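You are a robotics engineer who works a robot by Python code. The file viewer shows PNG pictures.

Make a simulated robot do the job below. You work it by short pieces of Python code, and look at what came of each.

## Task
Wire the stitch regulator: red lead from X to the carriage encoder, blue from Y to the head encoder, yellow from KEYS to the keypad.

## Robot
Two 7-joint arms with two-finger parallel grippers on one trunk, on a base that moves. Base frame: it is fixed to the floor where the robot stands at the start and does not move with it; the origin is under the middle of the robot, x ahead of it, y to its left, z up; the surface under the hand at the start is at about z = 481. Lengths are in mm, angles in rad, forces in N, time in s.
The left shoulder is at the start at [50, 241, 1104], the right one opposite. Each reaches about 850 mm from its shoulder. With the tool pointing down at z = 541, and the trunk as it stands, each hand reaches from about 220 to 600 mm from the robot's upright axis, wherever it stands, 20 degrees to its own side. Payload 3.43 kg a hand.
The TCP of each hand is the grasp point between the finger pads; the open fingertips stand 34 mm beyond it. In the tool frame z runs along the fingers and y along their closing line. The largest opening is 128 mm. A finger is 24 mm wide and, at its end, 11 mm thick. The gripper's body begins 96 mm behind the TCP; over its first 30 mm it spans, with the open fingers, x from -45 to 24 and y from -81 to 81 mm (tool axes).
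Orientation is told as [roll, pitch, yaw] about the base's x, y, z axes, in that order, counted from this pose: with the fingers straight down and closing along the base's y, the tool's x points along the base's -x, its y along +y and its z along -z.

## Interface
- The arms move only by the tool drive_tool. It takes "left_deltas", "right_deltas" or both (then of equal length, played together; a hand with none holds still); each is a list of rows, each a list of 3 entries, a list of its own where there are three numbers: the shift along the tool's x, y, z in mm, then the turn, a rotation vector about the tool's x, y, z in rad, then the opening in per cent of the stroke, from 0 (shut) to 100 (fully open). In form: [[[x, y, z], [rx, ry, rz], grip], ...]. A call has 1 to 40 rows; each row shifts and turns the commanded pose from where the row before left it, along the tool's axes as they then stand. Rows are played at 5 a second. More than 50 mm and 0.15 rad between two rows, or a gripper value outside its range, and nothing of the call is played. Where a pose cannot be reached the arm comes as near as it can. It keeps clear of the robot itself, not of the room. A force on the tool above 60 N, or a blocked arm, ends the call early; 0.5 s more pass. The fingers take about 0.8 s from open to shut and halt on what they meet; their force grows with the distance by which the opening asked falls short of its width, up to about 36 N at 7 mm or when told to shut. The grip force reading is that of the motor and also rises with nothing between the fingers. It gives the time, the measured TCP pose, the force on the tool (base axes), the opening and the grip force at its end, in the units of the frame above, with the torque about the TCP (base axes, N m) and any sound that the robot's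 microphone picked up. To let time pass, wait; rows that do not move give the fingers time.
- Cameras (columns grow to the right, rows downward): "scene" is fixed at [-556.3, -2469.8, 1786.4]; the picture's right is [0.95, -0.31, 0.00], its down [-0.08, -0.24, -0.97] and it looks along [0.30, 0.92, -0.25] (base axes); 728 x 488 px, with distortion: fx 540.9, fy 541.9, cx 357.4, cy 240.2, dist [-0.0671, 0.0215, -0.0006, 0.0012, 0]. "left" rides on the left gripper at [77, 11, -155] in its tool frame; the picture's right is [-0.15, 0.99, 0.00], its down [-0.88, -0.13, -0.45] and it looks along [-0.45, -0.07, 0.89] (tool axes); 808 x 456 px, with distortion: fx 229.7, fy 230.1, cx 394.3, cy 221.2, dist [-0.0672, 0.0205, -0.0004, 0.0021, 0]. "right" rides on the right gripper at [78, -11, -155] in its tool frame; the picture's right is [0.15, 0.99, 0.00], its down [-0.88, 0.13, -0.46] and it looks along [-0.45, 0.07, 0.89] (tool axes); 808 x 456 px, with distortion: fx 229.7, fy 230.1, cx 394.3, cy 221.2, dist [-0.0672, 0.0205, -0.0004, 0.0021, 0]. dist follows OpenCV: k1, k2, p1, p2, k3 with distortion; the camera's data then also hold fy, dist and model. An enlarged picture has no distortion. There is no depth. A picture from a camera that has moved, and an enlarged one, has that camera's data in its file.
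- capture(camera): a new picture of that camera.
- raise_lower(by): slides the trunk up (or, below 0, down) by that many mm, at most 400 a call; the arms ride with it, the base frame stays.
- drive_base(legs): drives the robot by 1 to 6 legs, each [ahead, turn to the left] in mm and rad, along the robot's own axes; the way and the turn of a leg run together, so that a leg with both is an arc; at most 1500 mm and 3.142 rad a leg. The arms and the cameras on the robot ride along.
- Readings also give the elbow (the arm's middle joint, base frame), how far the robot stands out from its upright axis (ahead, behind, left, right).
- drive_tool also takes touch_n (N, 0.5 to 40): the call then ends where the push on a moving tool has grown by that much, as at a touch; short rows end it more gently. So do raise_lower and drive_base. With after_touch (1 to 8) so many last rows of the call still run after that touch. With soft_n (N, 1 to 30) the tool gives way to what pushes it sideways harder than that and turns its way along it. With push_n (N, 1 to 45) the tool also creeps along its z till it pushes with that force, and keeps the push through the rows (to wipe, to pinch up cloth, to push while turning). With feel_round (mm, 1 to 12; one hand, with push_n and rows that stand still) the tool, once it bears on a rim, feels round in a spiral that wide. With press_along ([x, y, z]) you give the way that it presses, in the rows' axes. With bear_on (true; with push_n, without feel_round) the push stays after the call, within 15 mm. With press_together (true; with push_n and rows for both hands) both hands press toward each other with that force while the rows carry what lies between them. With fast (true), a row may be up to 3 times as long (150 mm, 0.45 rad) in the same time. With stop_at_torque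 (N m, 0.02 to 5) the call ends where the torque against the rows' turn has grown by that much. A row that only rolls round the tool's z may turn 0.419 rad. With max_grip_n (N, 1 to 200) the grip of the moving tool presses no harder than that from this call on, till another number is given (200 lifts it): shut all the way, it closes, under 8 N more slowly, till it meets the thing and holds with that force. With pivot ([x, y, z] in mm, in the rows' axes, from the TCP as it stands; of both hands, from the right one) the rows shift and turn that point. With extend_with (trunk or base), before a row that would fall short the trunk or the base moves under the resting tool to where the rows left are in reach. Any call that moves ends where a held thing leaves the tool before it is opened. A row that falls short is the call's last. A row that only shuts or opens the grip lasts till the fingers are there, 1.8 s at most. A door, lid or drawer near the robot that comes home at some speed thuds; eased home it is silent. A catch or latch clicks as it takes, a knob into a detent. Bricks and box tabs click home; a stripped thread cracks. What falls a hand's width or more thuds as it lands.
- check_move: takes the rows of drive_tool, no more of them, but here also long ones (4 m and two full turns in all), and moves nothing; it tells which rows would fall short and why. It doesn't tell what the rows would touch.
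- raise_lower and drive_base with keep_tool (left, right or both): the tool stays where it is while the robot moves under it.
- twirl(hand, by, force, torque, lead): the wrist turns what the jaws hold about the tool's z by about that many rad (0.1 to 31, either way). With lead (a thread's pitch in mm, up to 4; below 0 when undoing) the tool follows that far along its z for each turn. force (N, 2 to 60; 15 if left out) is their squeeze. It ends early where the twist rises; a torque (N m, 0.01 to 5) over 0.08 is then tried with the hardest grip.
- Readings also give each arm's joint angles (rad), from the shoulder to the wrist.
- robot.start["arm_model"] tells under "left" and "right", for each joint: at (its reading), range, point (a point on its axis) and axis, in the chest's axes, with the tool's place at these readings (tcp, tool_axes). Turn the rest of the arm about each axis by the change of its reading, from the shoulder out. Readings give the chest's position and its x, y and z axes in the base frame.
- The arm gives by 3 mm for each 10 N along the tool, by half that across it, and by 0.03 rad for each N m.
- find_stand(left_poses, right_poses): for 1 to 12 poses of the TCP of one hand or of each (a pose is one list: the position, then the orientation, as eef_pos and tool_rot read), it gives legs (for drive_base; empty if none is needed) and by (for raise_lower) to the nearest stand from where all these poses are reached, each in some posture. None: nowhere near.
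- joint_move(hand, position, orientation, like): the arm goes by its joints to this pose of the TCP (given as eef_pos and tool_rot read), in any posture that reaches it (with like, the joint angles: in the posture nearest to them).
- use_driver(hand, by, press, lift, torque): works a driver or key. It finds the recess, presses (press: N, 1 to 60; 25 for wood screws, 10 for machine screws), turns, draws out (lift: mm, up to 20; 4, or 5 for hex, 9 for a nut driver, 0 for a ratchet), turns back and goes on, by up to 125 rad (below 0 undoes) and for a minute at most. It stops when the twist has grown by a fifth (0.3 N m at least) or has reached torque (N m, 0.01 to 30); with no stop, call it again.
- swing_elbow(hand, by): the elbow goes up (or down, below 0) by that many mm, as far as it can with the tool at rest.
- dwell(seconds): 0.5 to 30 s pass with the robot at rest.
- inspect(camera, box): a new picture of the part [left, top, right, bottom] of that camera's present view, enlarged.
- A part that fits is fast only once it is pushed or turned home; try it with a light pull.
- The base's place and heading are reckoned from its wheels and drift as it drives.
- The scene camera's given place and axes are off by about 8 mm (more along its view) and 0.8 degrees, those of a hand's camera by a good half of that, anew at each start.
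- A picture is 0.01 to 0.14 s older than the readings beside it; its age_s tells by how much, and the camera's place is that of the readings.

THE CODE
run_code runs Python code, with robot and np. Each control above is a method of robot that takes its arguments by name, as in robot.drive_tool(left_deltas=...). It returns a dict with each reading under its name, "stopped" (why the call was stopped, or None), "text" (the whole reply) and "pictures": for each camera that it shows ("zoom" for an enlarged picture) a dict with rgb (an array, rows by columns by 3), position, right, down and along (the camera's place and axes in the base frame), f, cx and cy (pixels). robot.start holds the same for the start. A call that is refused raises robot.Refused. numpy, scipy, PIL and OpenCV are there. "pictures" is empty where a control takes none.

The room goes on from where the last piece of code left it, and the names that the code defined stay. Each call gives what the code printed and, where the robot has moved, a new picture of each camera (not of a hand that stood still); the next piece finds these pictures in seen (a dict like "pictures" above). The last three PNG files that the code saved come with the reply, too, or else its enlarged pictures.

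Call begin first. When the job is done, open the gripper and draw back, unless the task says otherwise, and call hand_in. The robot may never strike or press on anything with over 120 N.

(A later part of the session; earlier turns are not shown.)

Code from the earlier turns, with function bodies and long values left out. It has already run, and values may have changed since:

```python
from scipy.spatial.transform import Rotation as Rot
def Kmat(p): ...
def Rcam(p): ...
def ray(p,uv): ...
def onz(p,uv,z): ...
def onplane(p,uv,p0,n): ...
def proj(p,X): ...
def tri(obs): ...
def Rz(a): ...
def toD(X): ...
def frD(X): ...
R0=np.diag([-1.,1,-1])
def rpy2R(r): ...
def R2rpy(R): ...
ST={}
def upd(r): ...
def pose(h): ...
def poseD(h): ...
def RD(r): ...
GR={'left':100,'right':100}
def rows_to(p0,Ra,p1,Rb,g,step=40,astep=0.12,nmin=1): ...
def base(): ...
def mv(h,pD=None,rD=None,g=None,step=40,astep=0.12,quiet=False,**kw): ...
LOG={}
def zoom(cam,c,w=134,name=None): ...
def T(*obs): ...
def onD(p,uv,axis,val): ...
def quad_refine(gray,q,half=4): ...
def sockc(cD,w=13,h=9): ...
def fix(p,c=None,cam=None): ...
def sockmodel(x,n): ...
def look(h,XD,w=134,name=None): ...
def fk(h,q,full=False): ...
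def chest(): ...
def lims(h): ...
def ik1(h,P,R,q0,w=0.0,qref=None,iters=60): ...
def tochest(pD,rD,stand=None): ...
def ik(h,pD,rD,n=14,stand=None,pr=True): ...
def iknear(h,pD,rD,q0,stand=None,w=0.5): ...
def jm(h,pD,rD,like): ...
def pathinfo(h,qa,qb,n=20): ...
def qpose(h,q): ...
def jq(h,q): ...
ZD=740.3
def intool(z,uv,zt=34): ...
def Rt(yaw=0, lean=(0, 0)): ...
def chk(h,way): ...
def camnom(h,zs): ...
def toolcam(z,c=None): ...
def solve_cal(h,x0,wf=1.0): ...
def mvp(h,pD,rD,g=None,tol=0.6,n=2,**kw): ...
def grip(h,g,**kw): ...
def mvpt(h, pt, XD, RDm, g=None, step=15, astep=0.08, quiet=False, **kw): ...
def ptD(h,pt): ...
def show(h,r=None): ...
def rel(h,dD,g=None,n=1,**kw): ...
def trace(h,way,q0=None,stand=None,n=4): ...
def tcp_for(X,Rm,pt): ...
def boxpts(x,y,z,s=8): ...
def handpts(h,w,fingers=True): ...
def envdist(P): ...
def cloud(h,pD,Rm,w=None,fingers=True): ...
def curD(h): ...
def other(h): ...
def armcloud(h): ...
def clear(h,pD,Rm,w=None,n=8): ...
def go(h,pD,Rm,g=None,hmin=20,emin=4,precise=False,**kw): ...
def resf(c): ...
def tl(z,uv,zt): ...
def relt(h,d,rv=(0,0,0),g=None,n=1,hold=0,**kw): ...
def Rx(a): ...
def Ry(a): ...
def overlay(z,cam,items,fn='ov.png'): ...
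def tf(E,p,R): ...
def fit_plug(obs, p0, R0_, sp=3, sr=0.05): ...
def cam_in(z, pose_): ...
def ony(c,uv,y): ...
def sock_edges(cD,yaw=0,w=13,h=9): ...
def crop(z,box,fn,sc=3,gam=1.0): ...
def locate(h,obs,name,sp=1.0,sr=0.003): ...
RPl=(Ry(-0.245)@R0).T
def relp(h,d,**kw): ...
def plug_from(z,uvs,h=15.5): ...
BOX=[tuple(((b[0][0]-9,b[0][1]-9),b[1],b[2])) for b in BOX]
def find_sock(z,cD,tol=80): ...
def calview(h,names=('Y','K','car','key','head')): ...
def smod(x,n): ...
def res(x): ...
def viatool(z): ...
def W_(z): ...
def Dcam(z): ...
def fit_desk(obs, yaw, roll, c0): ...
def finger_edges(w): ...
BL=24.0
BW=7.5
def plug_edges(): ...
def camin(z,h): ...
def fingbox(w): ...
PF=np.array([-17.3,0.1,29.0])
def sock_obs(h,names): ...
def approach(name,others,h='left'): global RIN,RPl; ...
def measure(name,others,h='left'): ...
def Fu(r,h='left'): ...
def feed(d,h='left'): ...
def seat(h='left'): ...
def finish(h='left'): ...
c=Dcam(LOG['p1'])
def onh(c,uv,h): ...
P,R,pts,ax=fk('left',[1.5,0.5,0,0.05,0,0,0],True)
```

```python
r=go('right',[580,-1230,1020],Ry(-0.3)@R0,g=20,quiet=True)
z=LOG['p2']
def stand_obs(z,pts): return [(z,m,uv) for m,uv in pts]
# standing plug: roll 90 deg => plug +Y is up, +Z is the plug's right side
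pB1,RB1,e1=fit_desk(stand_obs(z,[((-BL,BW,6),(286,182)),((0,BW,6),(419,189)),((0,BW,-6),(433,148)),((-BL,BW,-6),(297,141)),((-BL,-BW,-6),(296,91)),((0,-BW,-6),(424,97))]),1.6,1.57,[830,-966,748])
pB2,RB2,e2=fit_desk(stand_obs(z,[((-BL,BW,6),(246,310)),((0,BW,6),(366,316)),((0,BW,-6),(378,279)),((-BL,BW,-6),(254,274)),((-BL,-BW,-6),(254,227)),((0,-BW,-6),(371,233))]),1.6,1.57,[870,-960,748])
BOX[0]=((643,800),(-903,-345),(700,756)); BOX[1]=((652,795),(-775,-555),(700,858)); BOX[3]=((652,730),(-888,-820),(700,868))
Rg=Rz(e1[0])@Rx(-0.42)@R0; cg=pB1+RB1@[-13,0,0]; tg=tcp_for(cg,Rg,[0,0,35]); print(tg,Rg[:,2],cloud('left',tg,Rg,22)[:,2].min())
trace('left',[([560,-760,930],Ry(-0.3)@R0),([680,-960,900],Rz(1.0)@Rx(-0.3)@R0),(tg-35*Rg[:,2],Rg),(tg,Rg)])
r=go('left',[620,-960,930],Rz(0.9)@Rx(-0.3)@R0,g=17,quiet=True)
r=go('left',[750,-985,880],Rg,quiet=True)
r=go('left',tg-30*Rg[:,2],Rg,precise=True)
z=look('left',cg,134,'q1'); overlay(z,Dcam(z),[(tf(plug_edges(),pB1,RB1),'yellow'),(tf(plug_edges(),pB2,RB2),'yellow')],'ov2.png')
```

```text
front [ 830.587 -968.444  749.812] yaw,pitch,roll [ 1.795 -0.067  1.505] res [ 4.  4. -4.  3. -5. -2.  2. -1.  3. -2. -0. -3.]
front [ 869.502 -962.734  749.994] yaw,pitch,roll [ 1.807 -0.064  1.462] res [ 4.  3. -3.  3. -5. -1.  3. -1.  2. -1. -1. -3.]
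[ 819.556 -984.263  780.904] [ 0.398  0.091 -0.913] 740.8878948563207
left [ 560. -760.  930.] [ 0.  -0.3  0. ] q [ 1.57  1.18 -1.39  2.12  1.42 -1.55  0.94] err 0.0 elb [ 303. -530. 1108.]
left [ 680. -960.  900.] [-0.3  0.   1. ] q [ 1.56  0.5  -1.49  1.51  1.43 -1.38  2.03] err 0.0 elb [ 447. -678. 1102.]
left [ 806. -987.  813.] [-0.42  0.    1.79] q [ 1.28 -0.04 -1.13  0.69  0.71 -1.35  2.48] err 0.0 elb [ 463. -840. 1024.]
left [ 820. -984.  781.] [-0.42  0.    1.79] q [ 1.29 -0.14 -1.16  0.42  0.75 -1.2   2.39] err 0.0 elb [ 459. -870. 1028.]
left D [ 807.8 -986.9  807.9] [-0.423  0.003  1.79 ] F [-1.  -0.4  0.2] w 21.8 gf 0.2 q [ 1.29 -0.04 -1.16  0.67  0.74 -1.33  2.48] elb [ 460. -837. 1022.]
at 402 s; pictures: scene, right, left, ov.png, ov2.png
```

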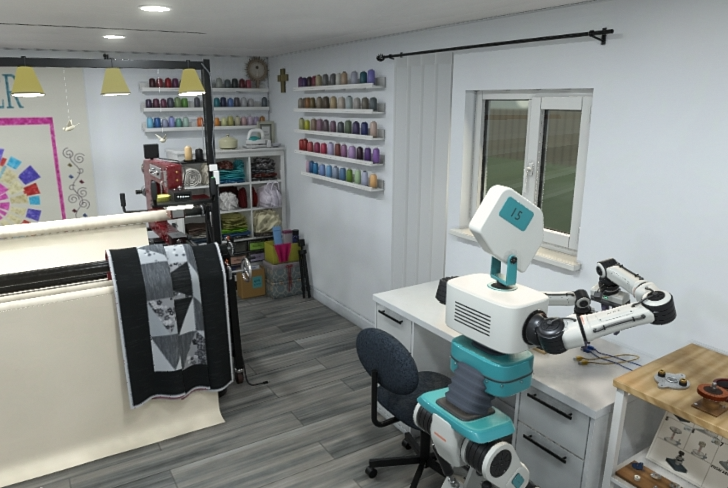

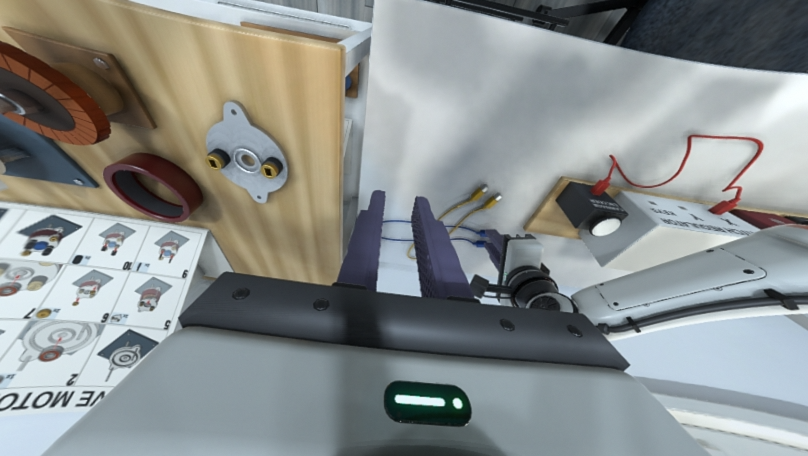

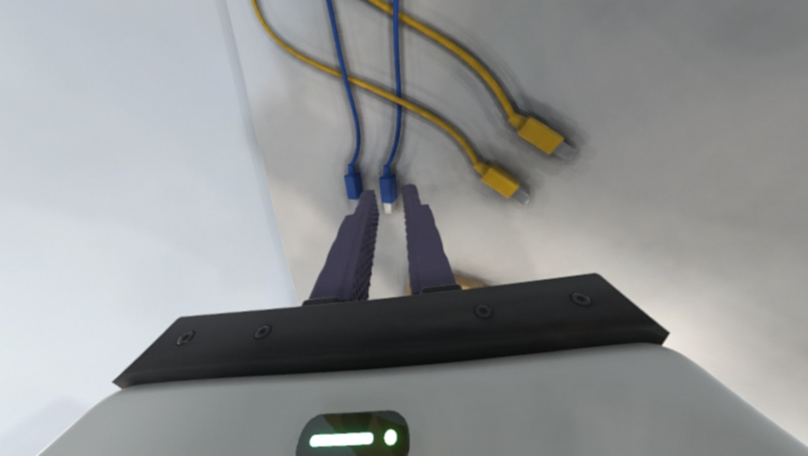

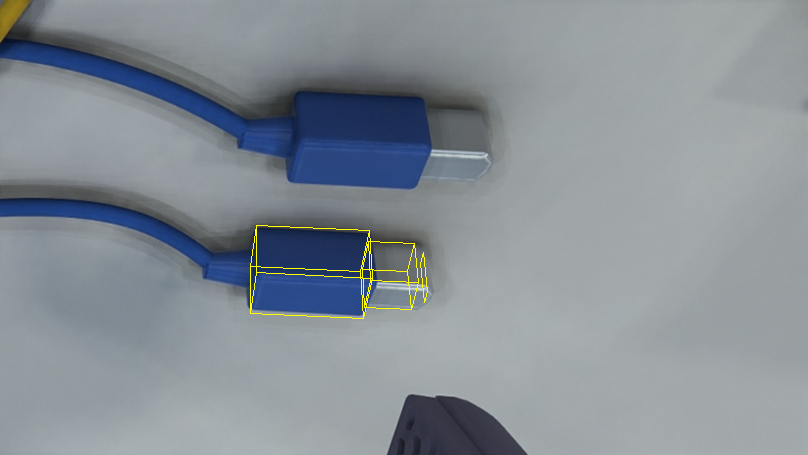

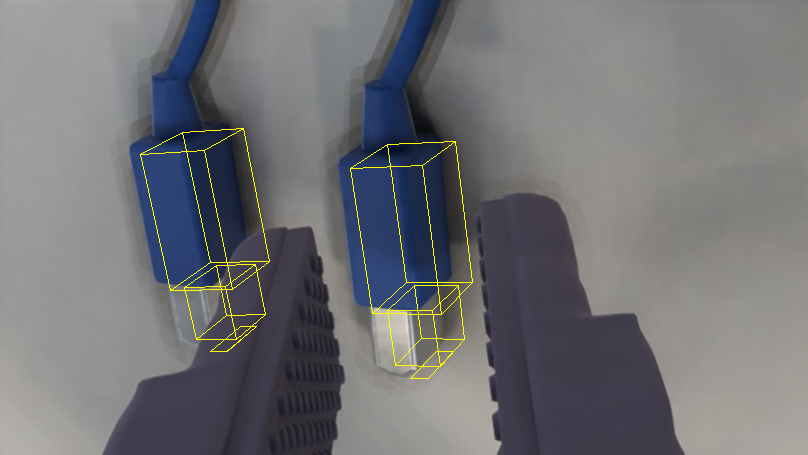

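```python
r=relt('left',[1,-2.8,0])
r=relt('left',[0,0,22],n=6)
r=relt('left',[0,0,9.5],n=10,touch_n=2.5)
r=grip('left',0,max_grip_n=20)
z=zoom('left',(392,205),134,'q2')
r=rel('left',[-3,0,8],n=2)
p,R=curD('left')
r=go('left',p+[-52,5,0],Rz(0.35)@R,step=8,astep=0.06,emin=1,touch_n=3)
```

```text
left D [ 810.5 -988.6  808.5] [-0.423  0.003  1.792] F [ 0.1 -0.3  0.3] w 21.8 gf 0.1 q [ 1.3  -0.05 -1.16  0.64  0.74 -1.32  2.46] elb [ 465. -845. 1024.]
left D [ 818.5 -985.6  788.8] [-0.418 -0.002  1.792] F [0.7 1.2 0.4] w 21.8 gf 0.0 q [ 1.31 -0.13 -1.15  0.44  0.74 -1.23  2.39] elb [ 461. -871. 1031.]
left D [ 821.8 -985.2  780.6] [-0.418 -0.002  1.79 ] F [-0.4 -0.7  0.2] w 21.8 gf 0.1 q [ 1.31 -0.18 -1.14  0.34  0.75 -1.18  2.35] elb [ 459. -883. 1033.]
left D [ 821.4 -986.1  783.3] [-0.418 -0.004  1.789] F [-2.2  0.7  5.8] w 11.6 gf 19.4 q [ 1.32 -0.18 -1.14  0.35  0.75 -1.18  2.35] elb [ 459. -882. 1036.]
left D [ 821.  -985.4  788.5] [-0.418 -0.004  1.791] F [-0.4  0.2  0.6] w 11.5 gf 19.9 q [ 1.3  -0.13 -1.14  0.44  0.74 -1.23  2.39] elb [ 460. -869. 1030.]
left D [ 766.2 -980.3  787.7] [-0.419 -0.     2.144] F [-0.2  0.6  0.6] w 11.5 gf 18.7 q [ 1.23 -0.03 -1.2   0.8   0.65 -1.49  2.92] elb [ 456. -837. 1008.]
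at 412 s; pictures: scene, left, 547_zoom.png
```

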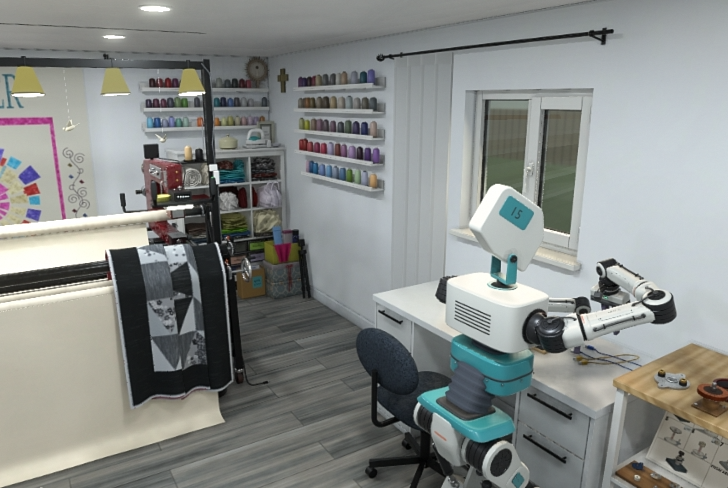

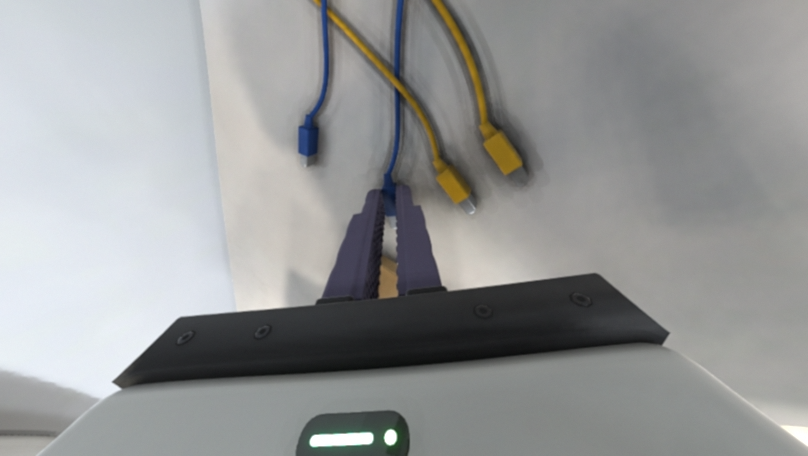

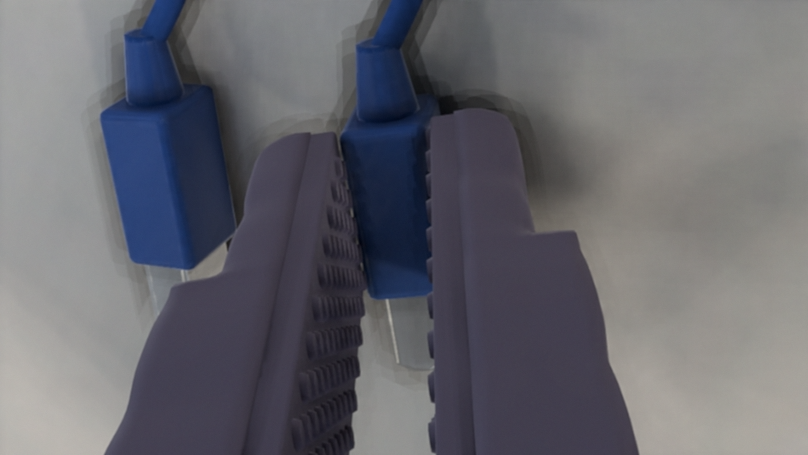

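```python
r=rel('left',[0,0,-4],n=4,touch_n=2.5)
r=grip('left',18)
r=relt('left',[0,0,-50],n=4)
r=go('left',[720,-1000,850],Rz(0.8)@Ry(-0.35)@R0,quiet=True)
Rg=Rz(-0.42)@Ry(-0.4)@R0
r=go('left',tcp_for([739,-1010,748],Rg,[0,0,31])-38*Rg[:,2],Rg,precise=True)
z=look('left',[745,-1010,750],134,'r1')
```

```text
left D [ 766.1 -979.8  784.6] [-0.421 -0.001  2.144] F [-0.3  0.2 -0.1] w 11.5 gf 19.1 q [ 1.22 -0.03 -1.2   0.8   0.65 -1.48  2.92] elb [ 456. -835. 1009.]
left D [ 765.9 -980.   784.5] [-0.421 -0.001  2.144] F [ 0.5 -0.8  0.6] w 23.5 gf 0.0 q [ 1.22 -0.03 -1.2   0.8   0.65 -1.48  2.92] elb [ 456. -835. 1009.]
left D [ 749.2 -990.5  830. ] [-0.421 -0.001  2.144] F [0.1 0.6 0.4] w 23.5 gf 0.1 q [ 1.25  0.   -1.16  0.96  0.66 -1.64  2.96] elb [ 459. -828. 1013.]
left D [ 718.  -998.7  811.3] [-0.001 -0.4   -0.42 ] F [ 0.4 -0.2  0.4] w 23.5 gf 0.1 q [ 1.3   0.35 -1.4   1.36  1.09 -1.26  0.6 ] elb [ 451. -719. 1025.]
at 423 s; pictures: scene, left, 561_zoom.png
```

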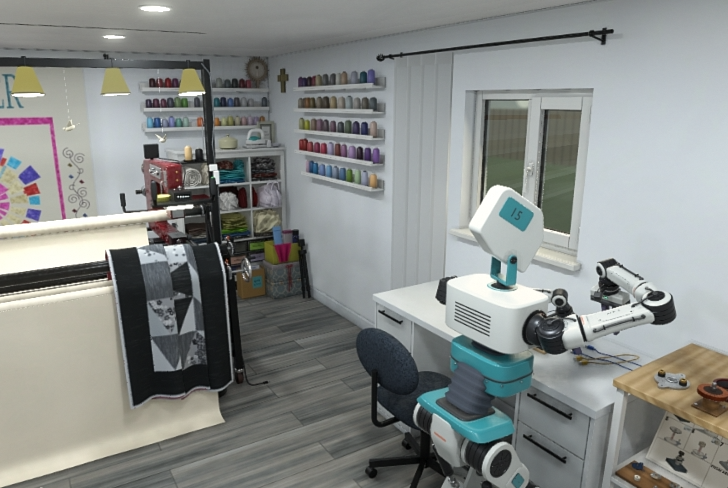

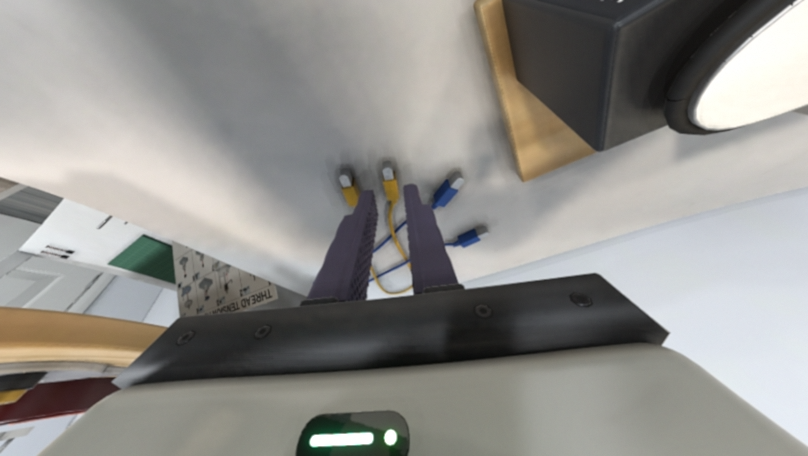

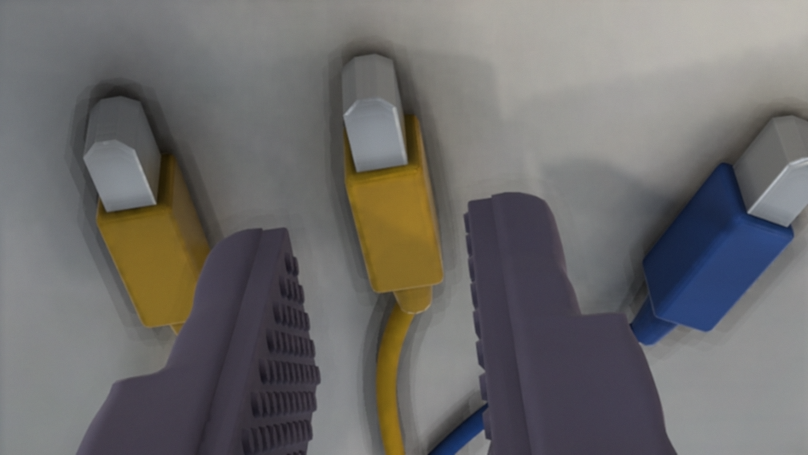

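```python
def pick(h,c,Rg,clr=1.5,force=20):
    w=ST[h+'_gripper_width']
    tg=tcp_for(c,Rg,[0,0,28]); low=cloud(h,tg,Rg,w)[:,2].min()
    if low<ZD+clr: tg=tg-Rg[:,2]*(ZD+clr-low)/(-Rg[2,2])
    p,R=curD(h); s=np.dot(tg-p,Rg[:,2])
    mv(h,tg-s*Rg[:,2],Rg,quiet=True)
    r=upd(robot.drive_tool(**{h+'_deltas':[[[0,0,float(s)/12],[0,0,0],GR[h]]]*12},touch_n=3)); 
    if r['stopped']: print('touch',poseD(h)[0],tg); relt(h,[0,0,-1.5])
    return grip(h,0,max_grip_n=force)
c,a=plug_from(LOG['r1'],[(345,177),(425,168),(444,283),(371,293)],15)
c[2]=ZD+7.5
Rg=Rz(a-np.pi)@Ry(-0.4)@R0
r=pick('left',c,Rg)
pt=(curD('left')[1].T@(c-curD('left')[0])); print(pt)
r=rel('left',[0,0,35],n=4)
R2=Rg@Rz(0.75)
print(R2@Rg.T@np.array([np.cos(a),np.sin(a),0]),clear('left',tcp_for([822,-968,756],R2,pt),R2))
r=go('left',tcp_for([822,-968,780],R2,pt),R2,step=8,astep=0.07,touch_n=3)
```

```text
centre [  740.765 -1008.383   755.3  ] dir 2.718136703284048 len 25.149180735564464 wid 12.289500679151534 12.302309535465602
left D [  728.3 -1003.3   778.5] [-0.    -0.401 -0.428] F [ 0.4 -0.5  0.3] w 11.3 gf 16.1 q [ 1.25  0.31 -1.41  1.26  1.06 -1.19  0.56] elb [ 453. -734. 1013.]
[-0.389  0.511 33.51 ]
left D [  728.3 -1003.    813.6] [ 0.001 -0.398 -0.428] F [-0.7  0.2 -1.2] w 11.3 gf 15.9 q [ 1.3   0.32 -1.39  1.29  1.09 -1.25  0.56] elb [ 453. -732. 1029.]
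[-0.446  0.89   0.096] (np.float64(148.95861177424118), array([ 53.366,  58.074, 302.781,   6.006,   7.164, 229.733, 494.73 , 114.795, 300.984]))
left D [ 807.7 -961.9  810.1] [ 0.281 -0.291 -1.209] F [-0.  -0.1  0.7] w 11.2 gf 21.2 q [ 1.36  0.19 -1.38  0.8   1.24 -1.13 -0.55] elb [ 468. -771. 1044.]
at 433 s; pictures: scene, left
```

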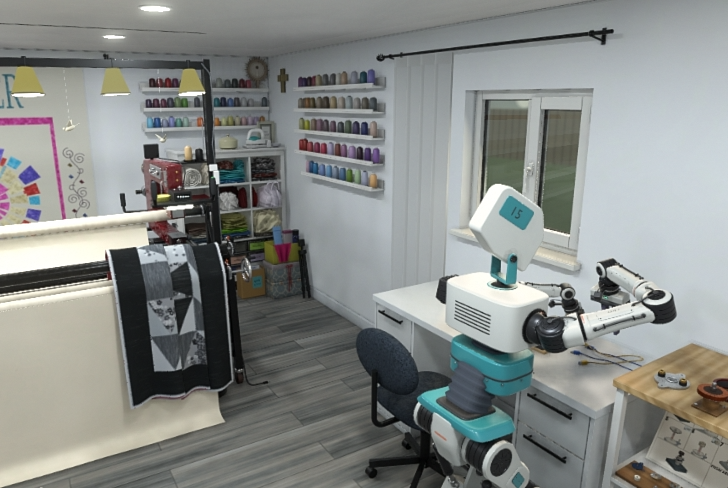

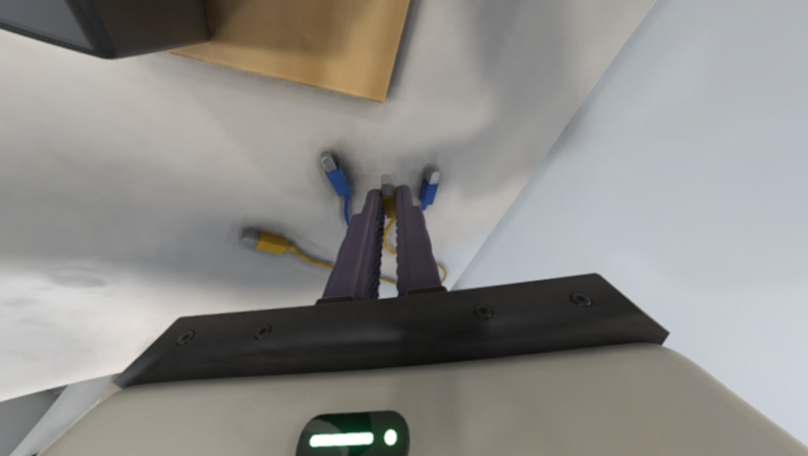

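```python
r=go('left',tcp_for([825,-974,753],R2,pt),R2,step=3,touch_n=2.5,emin=2)
r=grip('left',17)
r=relt('left',[0,0,-60],n=4)
r=go('left',[740,-985,900],Rz(-0.5)@Ry(-0.4)@R0,quiet=True)
r=go('left',[620,-800,960],Ry(-0.3)@R0,quiet=True)
def overview(name,XD=[820,-1070,745],w=300,at=[770,-1100,930]):
    r=go('right',at,Ry(-0.4)@R0,g=100,quiet=True); upd(robot.dwell(seconds=0.5))
    return look('right',XD,w,name)
z=overview('s1')
```

```text
left D [ 813.5 -969.6  784.1] [ 0.279 -0.292 -1.217] F [ 0.4 -0.1 -0.6] w 11.2 gf 21.1 q [ 1.32  0.13 -1.38  0.68  1.24 -1.08 -0.61] elb [ 466. -791. 1033.]
left D [ 813.6 -969.8  784. ] [ 0.281 -0.293 -1.218] F [ 0.1 -0.   0.2] w 21.2 gf 0.1 q [ 1.32  0.13 -1.38  0.68  1.24 -1.08 -0.61] elb [ 466. -791. 1033.]
left D [ 792.2 -960.6  838.8] [ 0.281 -0.293 -1.218] F [-0.5 -0.1 -0.4] w 21.2 gf 0.1 q [ 1.4   0.27 -1.4   0.97  1.26 -1.19 -0.46] elb [ 464. -743. 1057.]
at 444 s; pictures: scene, right, left, 577_zoom.png
```

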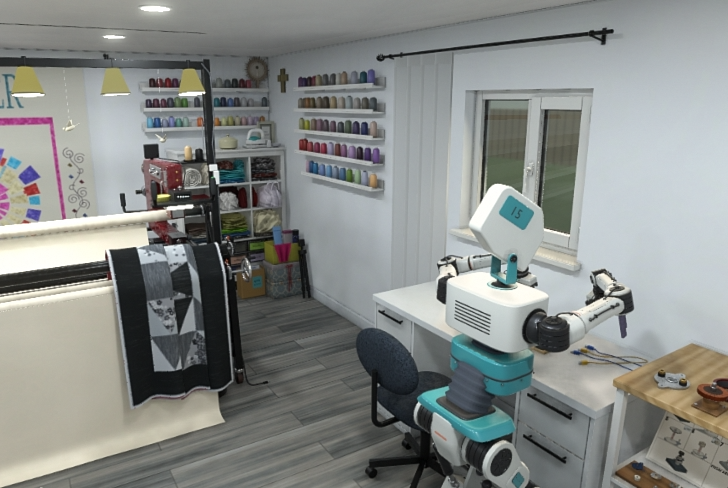

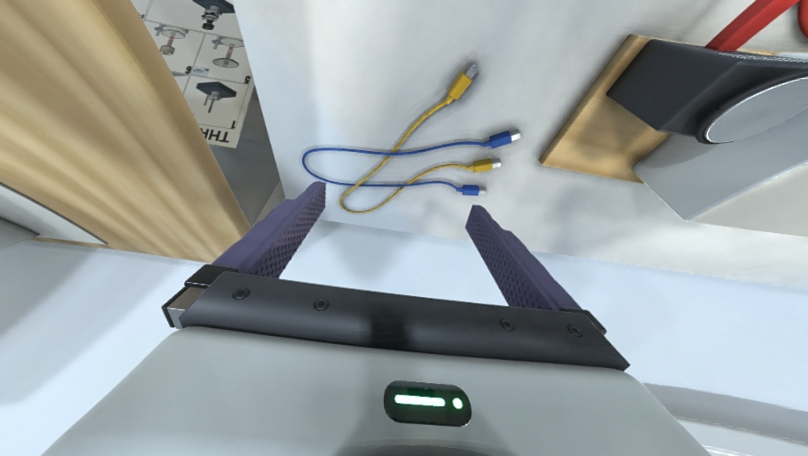

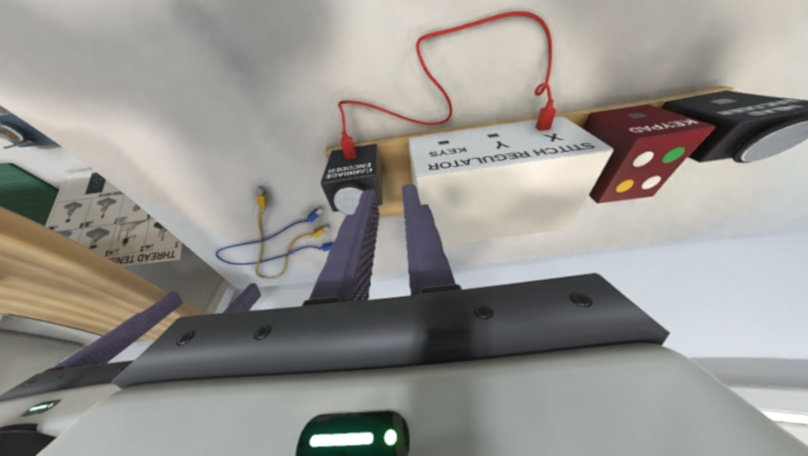

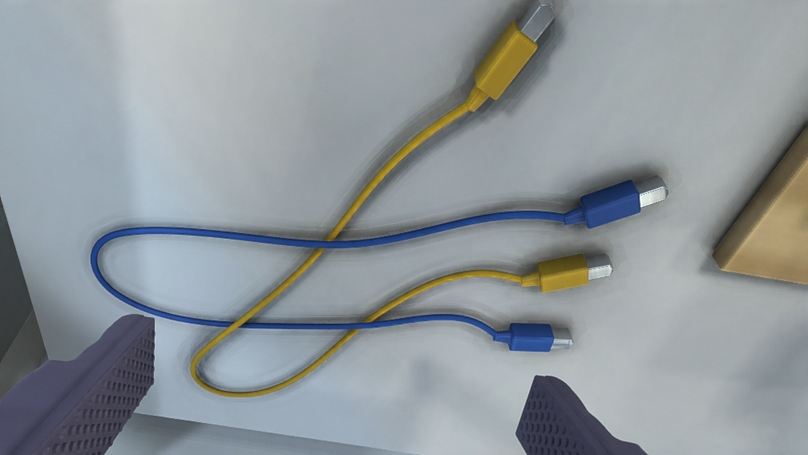

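```python
c=Dcam(LOG['s1'])
for n,uvs in dict(B1=((590,211),(640,198)),Y1=((542,283),(588,277)),B2=((511,344),(552,345)),Y2=((488,90),(528,42))).items():
    a,b=onh(c,uvs[0],15),onh(c,uvs[1],15); print(n,((a+b)/2).round(),np.arctan2(*(b-a)[1::-1]))
r=go('right',[560,-1260,1020],Ry(-0.3)@R0,g=20,quiet=True)
a,b=onh(c,(590,211),15),onh(c,(640,198),15); cB=(a+b)/2; cB[2]=748; aB=np.arctan2(*(b-a)[1::-1])
# plug toward the camera (tool +x), lean back toward the robot
def Rlean(yaw,lean,az=np.pi): 
    ax=np.array([-np.sin(az),np.cos(az),0]); return Rot.from_rotvec(ax*lean).as_matrix()@Rz(yaw)@R0
Rg=Rlean(aB-np.pi,0.3); print(Rg[:,2])
tg=tcp_for(cB,Rg,[0,0,33]); print(clear('left',tg,Rg,22))
r=go('left',[720,-980,900],Rg,g=18,quiet=True)
r=go('left',tg-36*Rg[:,2],Rg,precise=True)
z=look('left',cB,134,'s2')
```

```text
B1 [ 777. -969.  755.] 2.0558846552188896
Y1 [ 825. -974.  755.] 1.9241970577788865
B2 [ 875. -973.  755.] 1.7347197359178832
Y2 [  725. -1045.   755.] 2.6911652062650964
[ 0.296 -0.    -0.955]
(np.float64(188.16497102627773), array([ 27.814,  46.982, 270.929,   0.   ,   0.   , 251.209, 403.938, 148.283, 327.983]))
left D [ 757.7 -968.   811.5] [ 0.268 -0.136 -1.106] F [0.2 1.  0.4] w 23.5 gf 0.1 q [ 1.42  0.21 -1.5   1.02  1.2  -1.32 -0.24] elb [ 468. -766. 1052.]
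at 453 s; pictures: scene, right, left, 587_zoom.png
```

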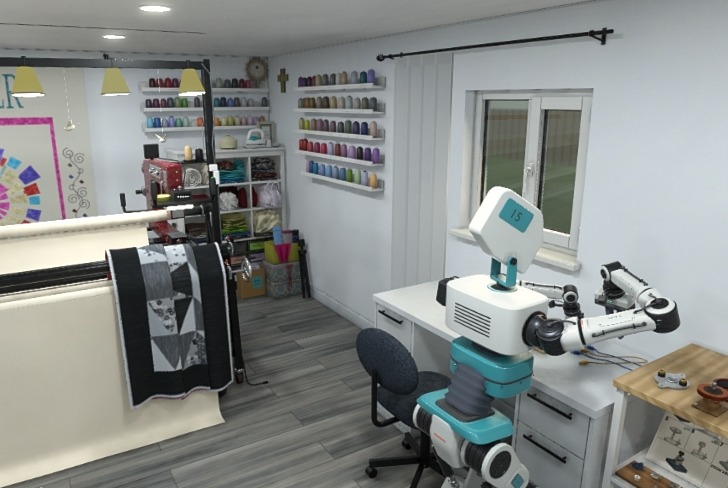

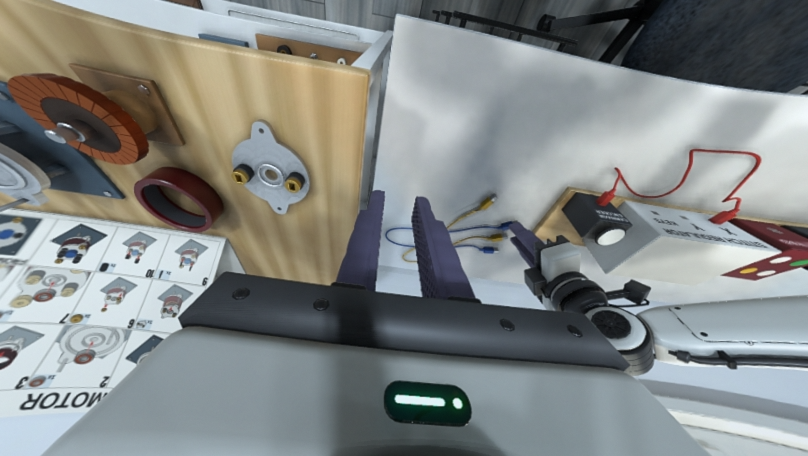

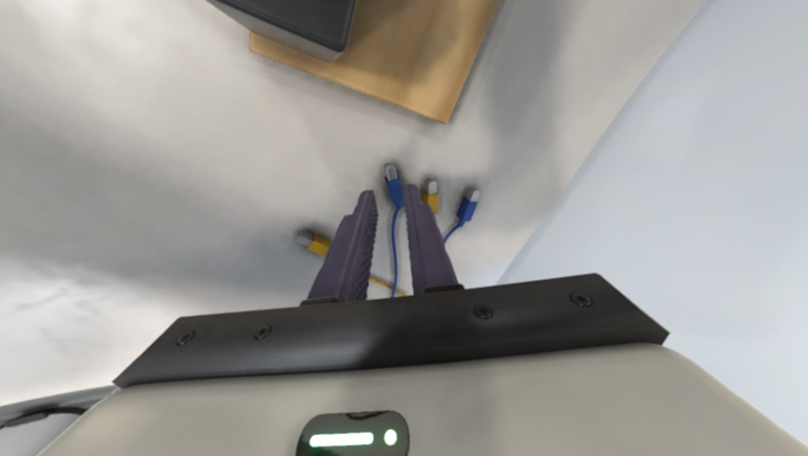

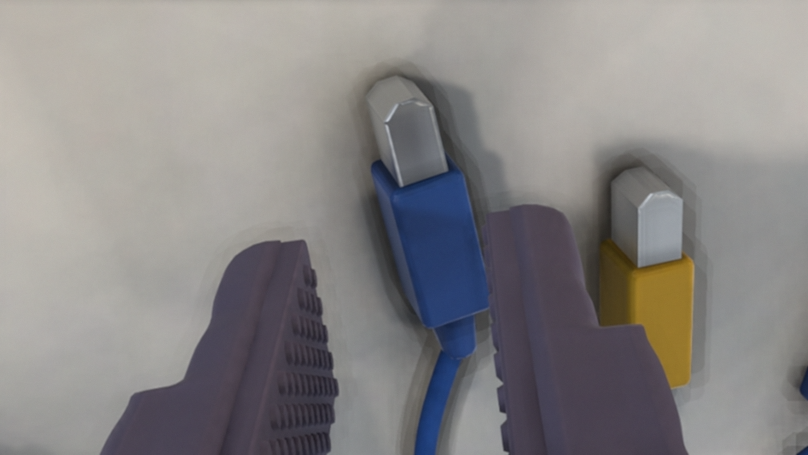

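```python
c,a=plug_from(LOG['s2'],[(390,193),(464,175),(494,305),(427,329)],15); c[2]=ZD+7.5
for az,ln in[(np.pi+0.5,0.35),(np.pi+0.8,0.35),(np.pi+1.0,0.4)]:
    Rg=Rlean(a-np.pi,ln,az); tg=tcp_for(c,Rg,[0,0,35]); print(az,ln,envdist(cloud('left',tg,Rg,23)).round(),iknear('left',tg,Rg,ST['left_joint angles'])[:2])
Rg=Rlean(a-np.pi,0.35,np.pi+0.7); tg=tcp_for(c,Rg,[0,0,35])
assert envdist(cloud('left',tg,Rg,23))[3]>10
r=go('left',tg-34*Rg[:,2],Rg,precise=True)
r=pick('left',c,Rg)
p,R=curD('left'); pt=R.T@(c-p); print(pt)
r=rel('left',[-10,-5,60],n=6,touch_n=3)
# level the plug again as it is carried
R2=Rz(2.6-a)@Rz(a-np.pi)@Ry(-0.0)@R0
r=go('left',tcp_for([690,-1030,840],Rlean(2.4-np.pi,0.2),pt),Rlean(2.4-np.pi,0.2),step=12,touch_n=3)
r=go('left',tcp_for([640,-1095,800],R2,pt),R2,step=12,touch_n=3)
```

```text
centre [ 781.016 -967.958  755.3  ] dir 2.151479422383826 len 24.797527929442122 wid 11.980285982485407 11.852234437897218
3.641592653589793 0.35 [ 43. 122. 364.  38.   0. 223. 553. 146. 294.] (array([ 1.36 ,  0.021, -1.48 ,  0.767,  1.024, -1.376, -0.188]), np.float64(5.95700519605568e-13))
3.941592653589793 0.35 [ 44. 141. 381.  56.   0. 208. 573. 137. 276.] (array([ 1.372, -0.166, -1.448,  0.437,  0.997, -1.411, -0.332]), np.float64(2.6533937276643443e-11))
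4.141592653589793 0.4 [ 45. 159. 399.  70.   0. 192. 586. 133. 249.] (array([ 1.379, -0.18 , -1.413,  0.182,  0.919, -1.42 , -0.416]), np.float64(138.43457767889677))
left D [ 762.3 -984.   812.1] [ 0.341  0.042 -0.982] F [-1.  -0.6  0.5] w 23.5 gf 0.1 q [ 1.44 -0.05 -1.57  0.68  1.14 -1.44 -0.2 ] elb [ 470. -847. 1064.]
left D [ 771.4 -976.7  782.4] [ 0.353  0.036 -0.983] F [-0.5 -0.2  1. ] w 12.4 gf 20.2 q [ 1.39 -0.08 -1.58  0.59  1.11 -1.37 -0.24] elb [ 464. -856. 1050.]
[ 0.673  0.054 36.943]
left D [ 760.7 -980.2  842. ] [ 0.353  0.036 -0.983] F [ 0.8  0.3 -0.1] w 12.5 gf 19.5 q [ 1.48 -0.01 -1.53  0.77  1.13 -1.5  -0.18] elb [ 473. -836. 1075.]
left D [  685.1 -1031.4   877.5] [ 0.128 -0.143 -0.748] F [ 0.6  0.2 -0.6] w 12.3 gf 19.3 q [ 1.5   0.15 -1.42  1.2   1.29 -1.58  0.3 ] elb [ 468. -784. 1078.]
left D [  640.8 -1095.6   836.9] [ 0.005 -0.007 -0.543] F [-0.   0.6 -0.3] w 12.3 gf 18.7 q [ 1.42 -0.05 -1.4   1.    1.34 -1.64  0.5 ] elb [ 470. -847. 1058.]
at 471 s; pictures: scene, left
```

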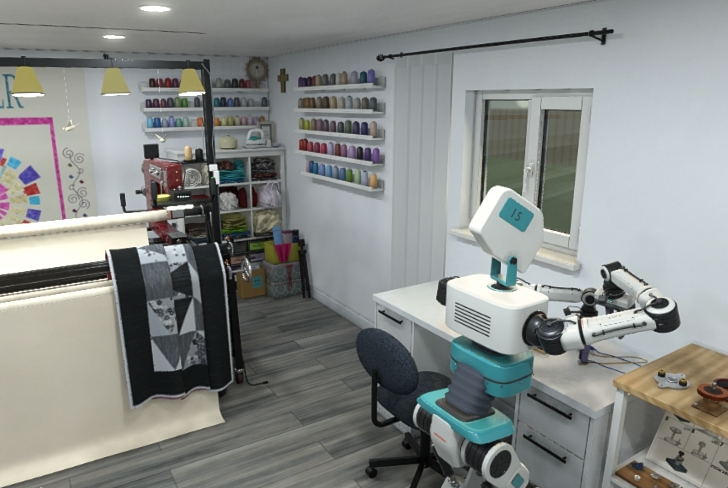

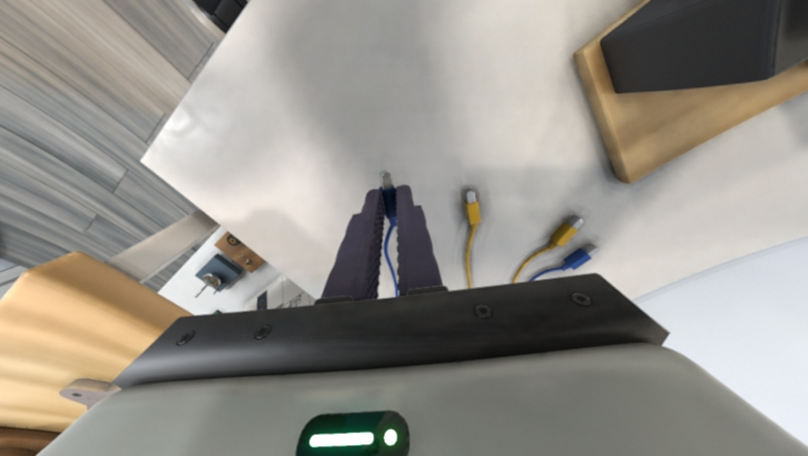

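```python
r=go('left',tcp_for([635,-1100,756],R2,pt),R2,step=8,quiet=True)
r=rel('left',[0,0,-8],n=8,touch_n=2.5)
r=grip('left',18)
r=relt('left',[0,0,-60],n=4)
aB=1.78; cB=np.array([875,-975,748.])
Rg=Rlean(aB,0.62,np.pi+0.1); tg=tcp_for(cB,Rg,[0,0,37]); print(envdist(cloud('left',tg,Rg,22)).round())
trace('left',[([640,-1095,850],R2),([700,-1010,880],Rlean(0.8,0.4)),(tg-40*Rg[:,2],Rg),(tg,Rg)])
r=go('left',[700,-1010,880],Rlean(0.8,0.4),quiet=True)
r=go('left',tg-40*Rg[:,2],Rg,precise=True)
z=look('left',cB,134,'s3')
```

```text
left D [  633.9 -1101.    786.7] [ 0.001 -0.001 -0.542] F [ 0.8 -0.1  0.8] w 12.3 gf 18.8 q [ 1.34 -0.08 -1.43  0.96  1.29 -1.56  0.49] elb [ 465. -853. 1031.]
   > stopped in row 8 (left hand): the force on the tool changed by as much as was asked; the commanded pose now lies on the row's line, as far along as the tool got
left D [  635.9 -1100.3   785.5] [ 0.     0.006 -0.54 ] F [ 0.4 -0.1  0. ] w 23.3 gf 0.1 q [ 1.34 -0.08 -1.43  0.95  1.29 -1.57  0.48] elb [ 463. -856. 1030.]
left D [  634.3 -1100.4   846.7] [ 0.     0.006 -0.54 ] F [-0.6 -0.7  0.4] w 23.3 gf 0.1 q [ 1.42 -0.07 -1.36  0.99  1.33 -1.67  0.5 ] elb [ 469. -854. 1060.]
[ 72. 159. 412.  55.   0. 196. 575.  83. 269.]
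left [  640. -1095.   850.] [ 0.    0.   -0.54] q [ 1.55 -0.06 -1.59  0.98  1.56 -1.55  0.5 ] err 0.0 elb [ 471. -846. 1093.]
left [  700. -1010.   880.] [-0.29 -0.27  0.84] q [ 1.55  0.27 -1.54  1.42  1.18 -1.43  1.97] err 0.0 elb [ 467. -744. 1093.]
left [ 830. -979.  811.] [-0.62  0.06  1.76] q [ 1.1  -0.01 -0.85  0.86  0.32 -1.27  2.44] err 0.0 elb [ 445. -828.  971.]
left [ 854. -977.  778.] [-0.62  0.06  1.76] q [ 1.18 -0.09 -0.93  0.55  0.4  -1.06  2.42] err 0.0 elb [ 451. -853.  992.]
left D [ 828.9 -978.8  810.2] [-0.618  0.064  1.763] F [0.2 1.  0.9] w 23.3 gf 0.0 q [ 1.23  0.08 -1.2   0.88  0.61 -1.2   2.61] elb [ 459. -806. 1002.]
at 485 s; pictures: scene, left, 612_zoom.png
```

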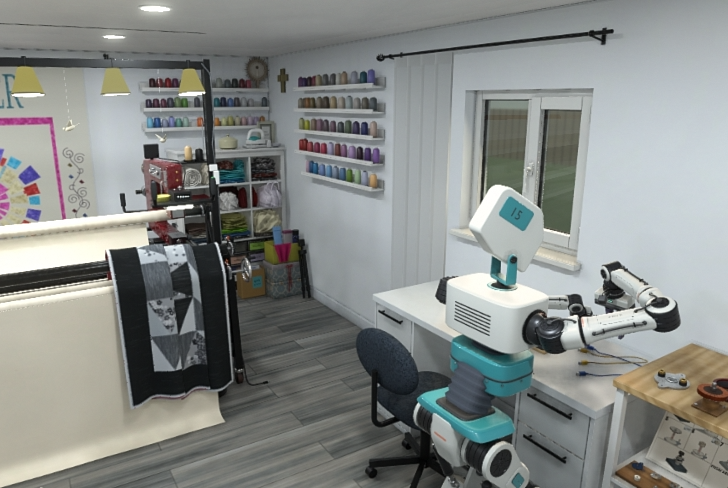

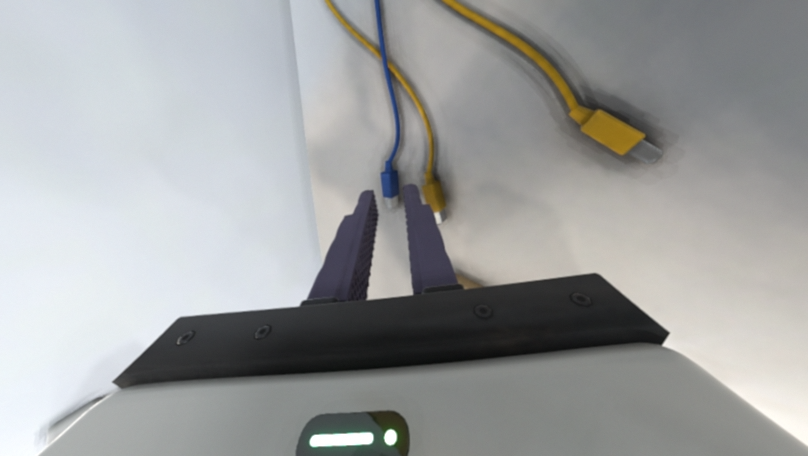

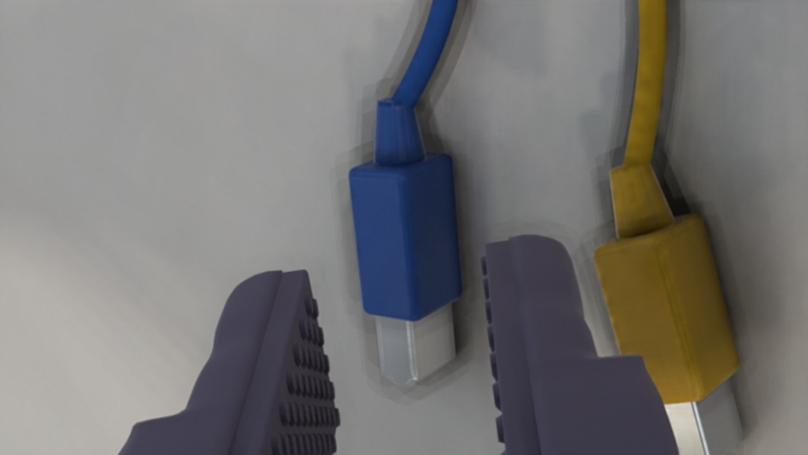

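```python
cB2,aB2=plug_from(LOG['s3'],[(363,312),(416,321),(405,172),(348,173)],15)
r=go('left',[700,-930,970],Rlean(1.2,0.35),quiet=True)
r=upd(robot.drive_base(legs=[[-45,0],[0,-0.47]],touch_n=10)); show('left',r); show('right'); base()
```

```text
centre [ 873.993 -974.946  755.3  ] dir 1.7149762089440137 len 24.755479749280408 wid 11.366210374115616 11.912842983539004
left D [  646.3 -1210.5   970.8] [-0.324 -0.128  0.749] F [ 0.9 -0.3 -0.1] w 23.3 gf 0.0 q [ 1.45  0.39 -1.09  1.46  1.1  -1.78  2.12] elb [ 529. -900. 1078.]
right D [  370.4 -1439.9  1020. ] [ 0.    -0.301 -0.468] F [ 0.7 -0.5  0.1] w 25.9 gf 0.0 q [ 2.11  0.89 -1.72  2.01  1.72 -1.53  1.1 ] elb [   58. -1571.  1209.]
base D [   68.4 -1047.6     0. ] -0.479 chest [   67.2 -1048.8  1100.5] [-273.0, 128.0] [623.0, 280.0, 416.0, 532.0]
at 492 s; pictures: scene, right, left
```

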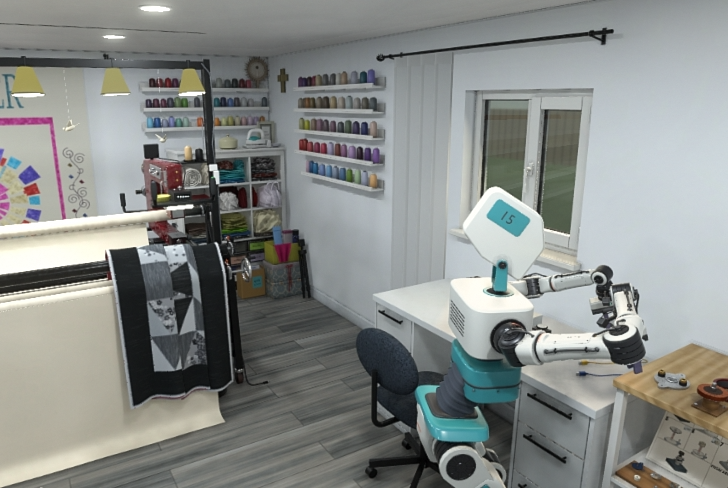

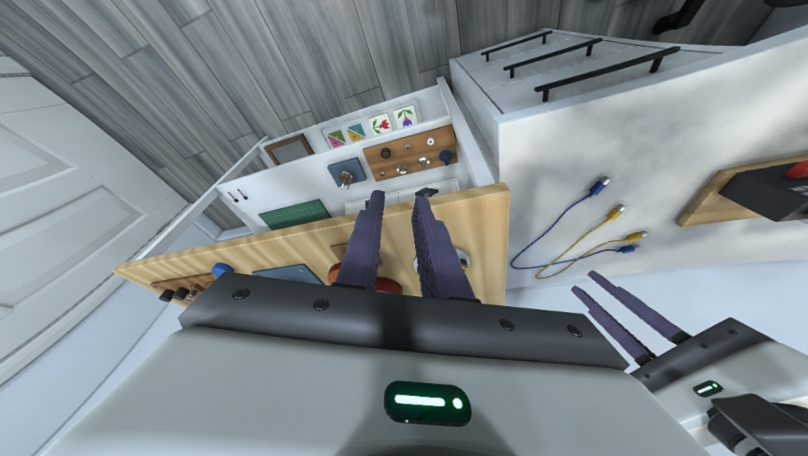

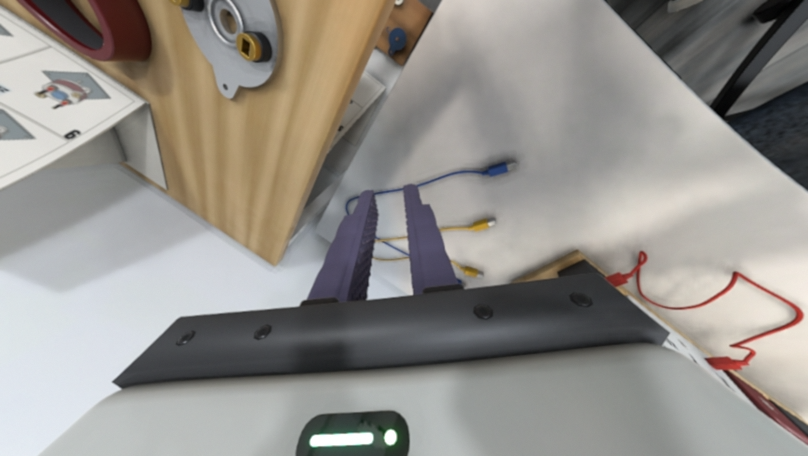

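```python
cB=cB2.copy(); cB[2]=748
Rg=Rlean(aB2-np.pi,0.3,np.pi); tg=tcp_for(cB,Rg,[0,0,33]); print(envdist(cloud('left',tg,Rg,22)).round())
trace('left',[(curD('left')),([780,-1030,900],Rlean(-0.5,0.3)),(tg-40*Rg[:,2],Rg),(tg,Rg)])
r=go('left',[780,-1030,900],Rlean(-0.5,0.3),g=17,quiet=True)
r=go('left',tg-40*Rg[:,2],Rg,precise=True)
z=look('left',cB,134,'s4')
```

```text
[ 75. 100. 350.  63.   0. 264. 657.  57. 340.]
left [  646. -1210.   971.] [-0.32 -0.13  0.75] q [ 1.74  0.46 -1.53  1.45  1.42 -1.52  2.2 ] err 0.0 elb [ 528. -881. 1150.]
left [  780. -1030.   900.] [ 0.15 -0.26 -0.52] q [ 1.6   0.75 -1.54  1.25  1.32 -1.46  0.48] err 0.0 elb [ 526. -793. 1108.]
left [ 852. -975.  818.] [ 0.3  -0.04 -1.43] q [ 1.37  0.67 -1.32  0.82  1.19 -1.31 -0.78] err 0.0 elb [ 527. -817. 1053.]
left [ 864. -975.  780.] [ 0.3  -0.04 -1.43] q [ 1.28  0.57 -1.2   0.64  1.1  -1.25 -0.88] err 0.0 elb [ 525. -844. 1031.]
left D [ 853.2 -974.3  816.8] [ 0.296 -0.049 -1.432] F [ 0.1  0.3 -0.4] w 22.1 gf 0.0 q [ 1.35  0.66 -1.31  0.81  1.19 -1.3  -0.79] elb [ 528. -818. 1053.]
at 498 s; pictures: scene, left, 624_zoom.png
```

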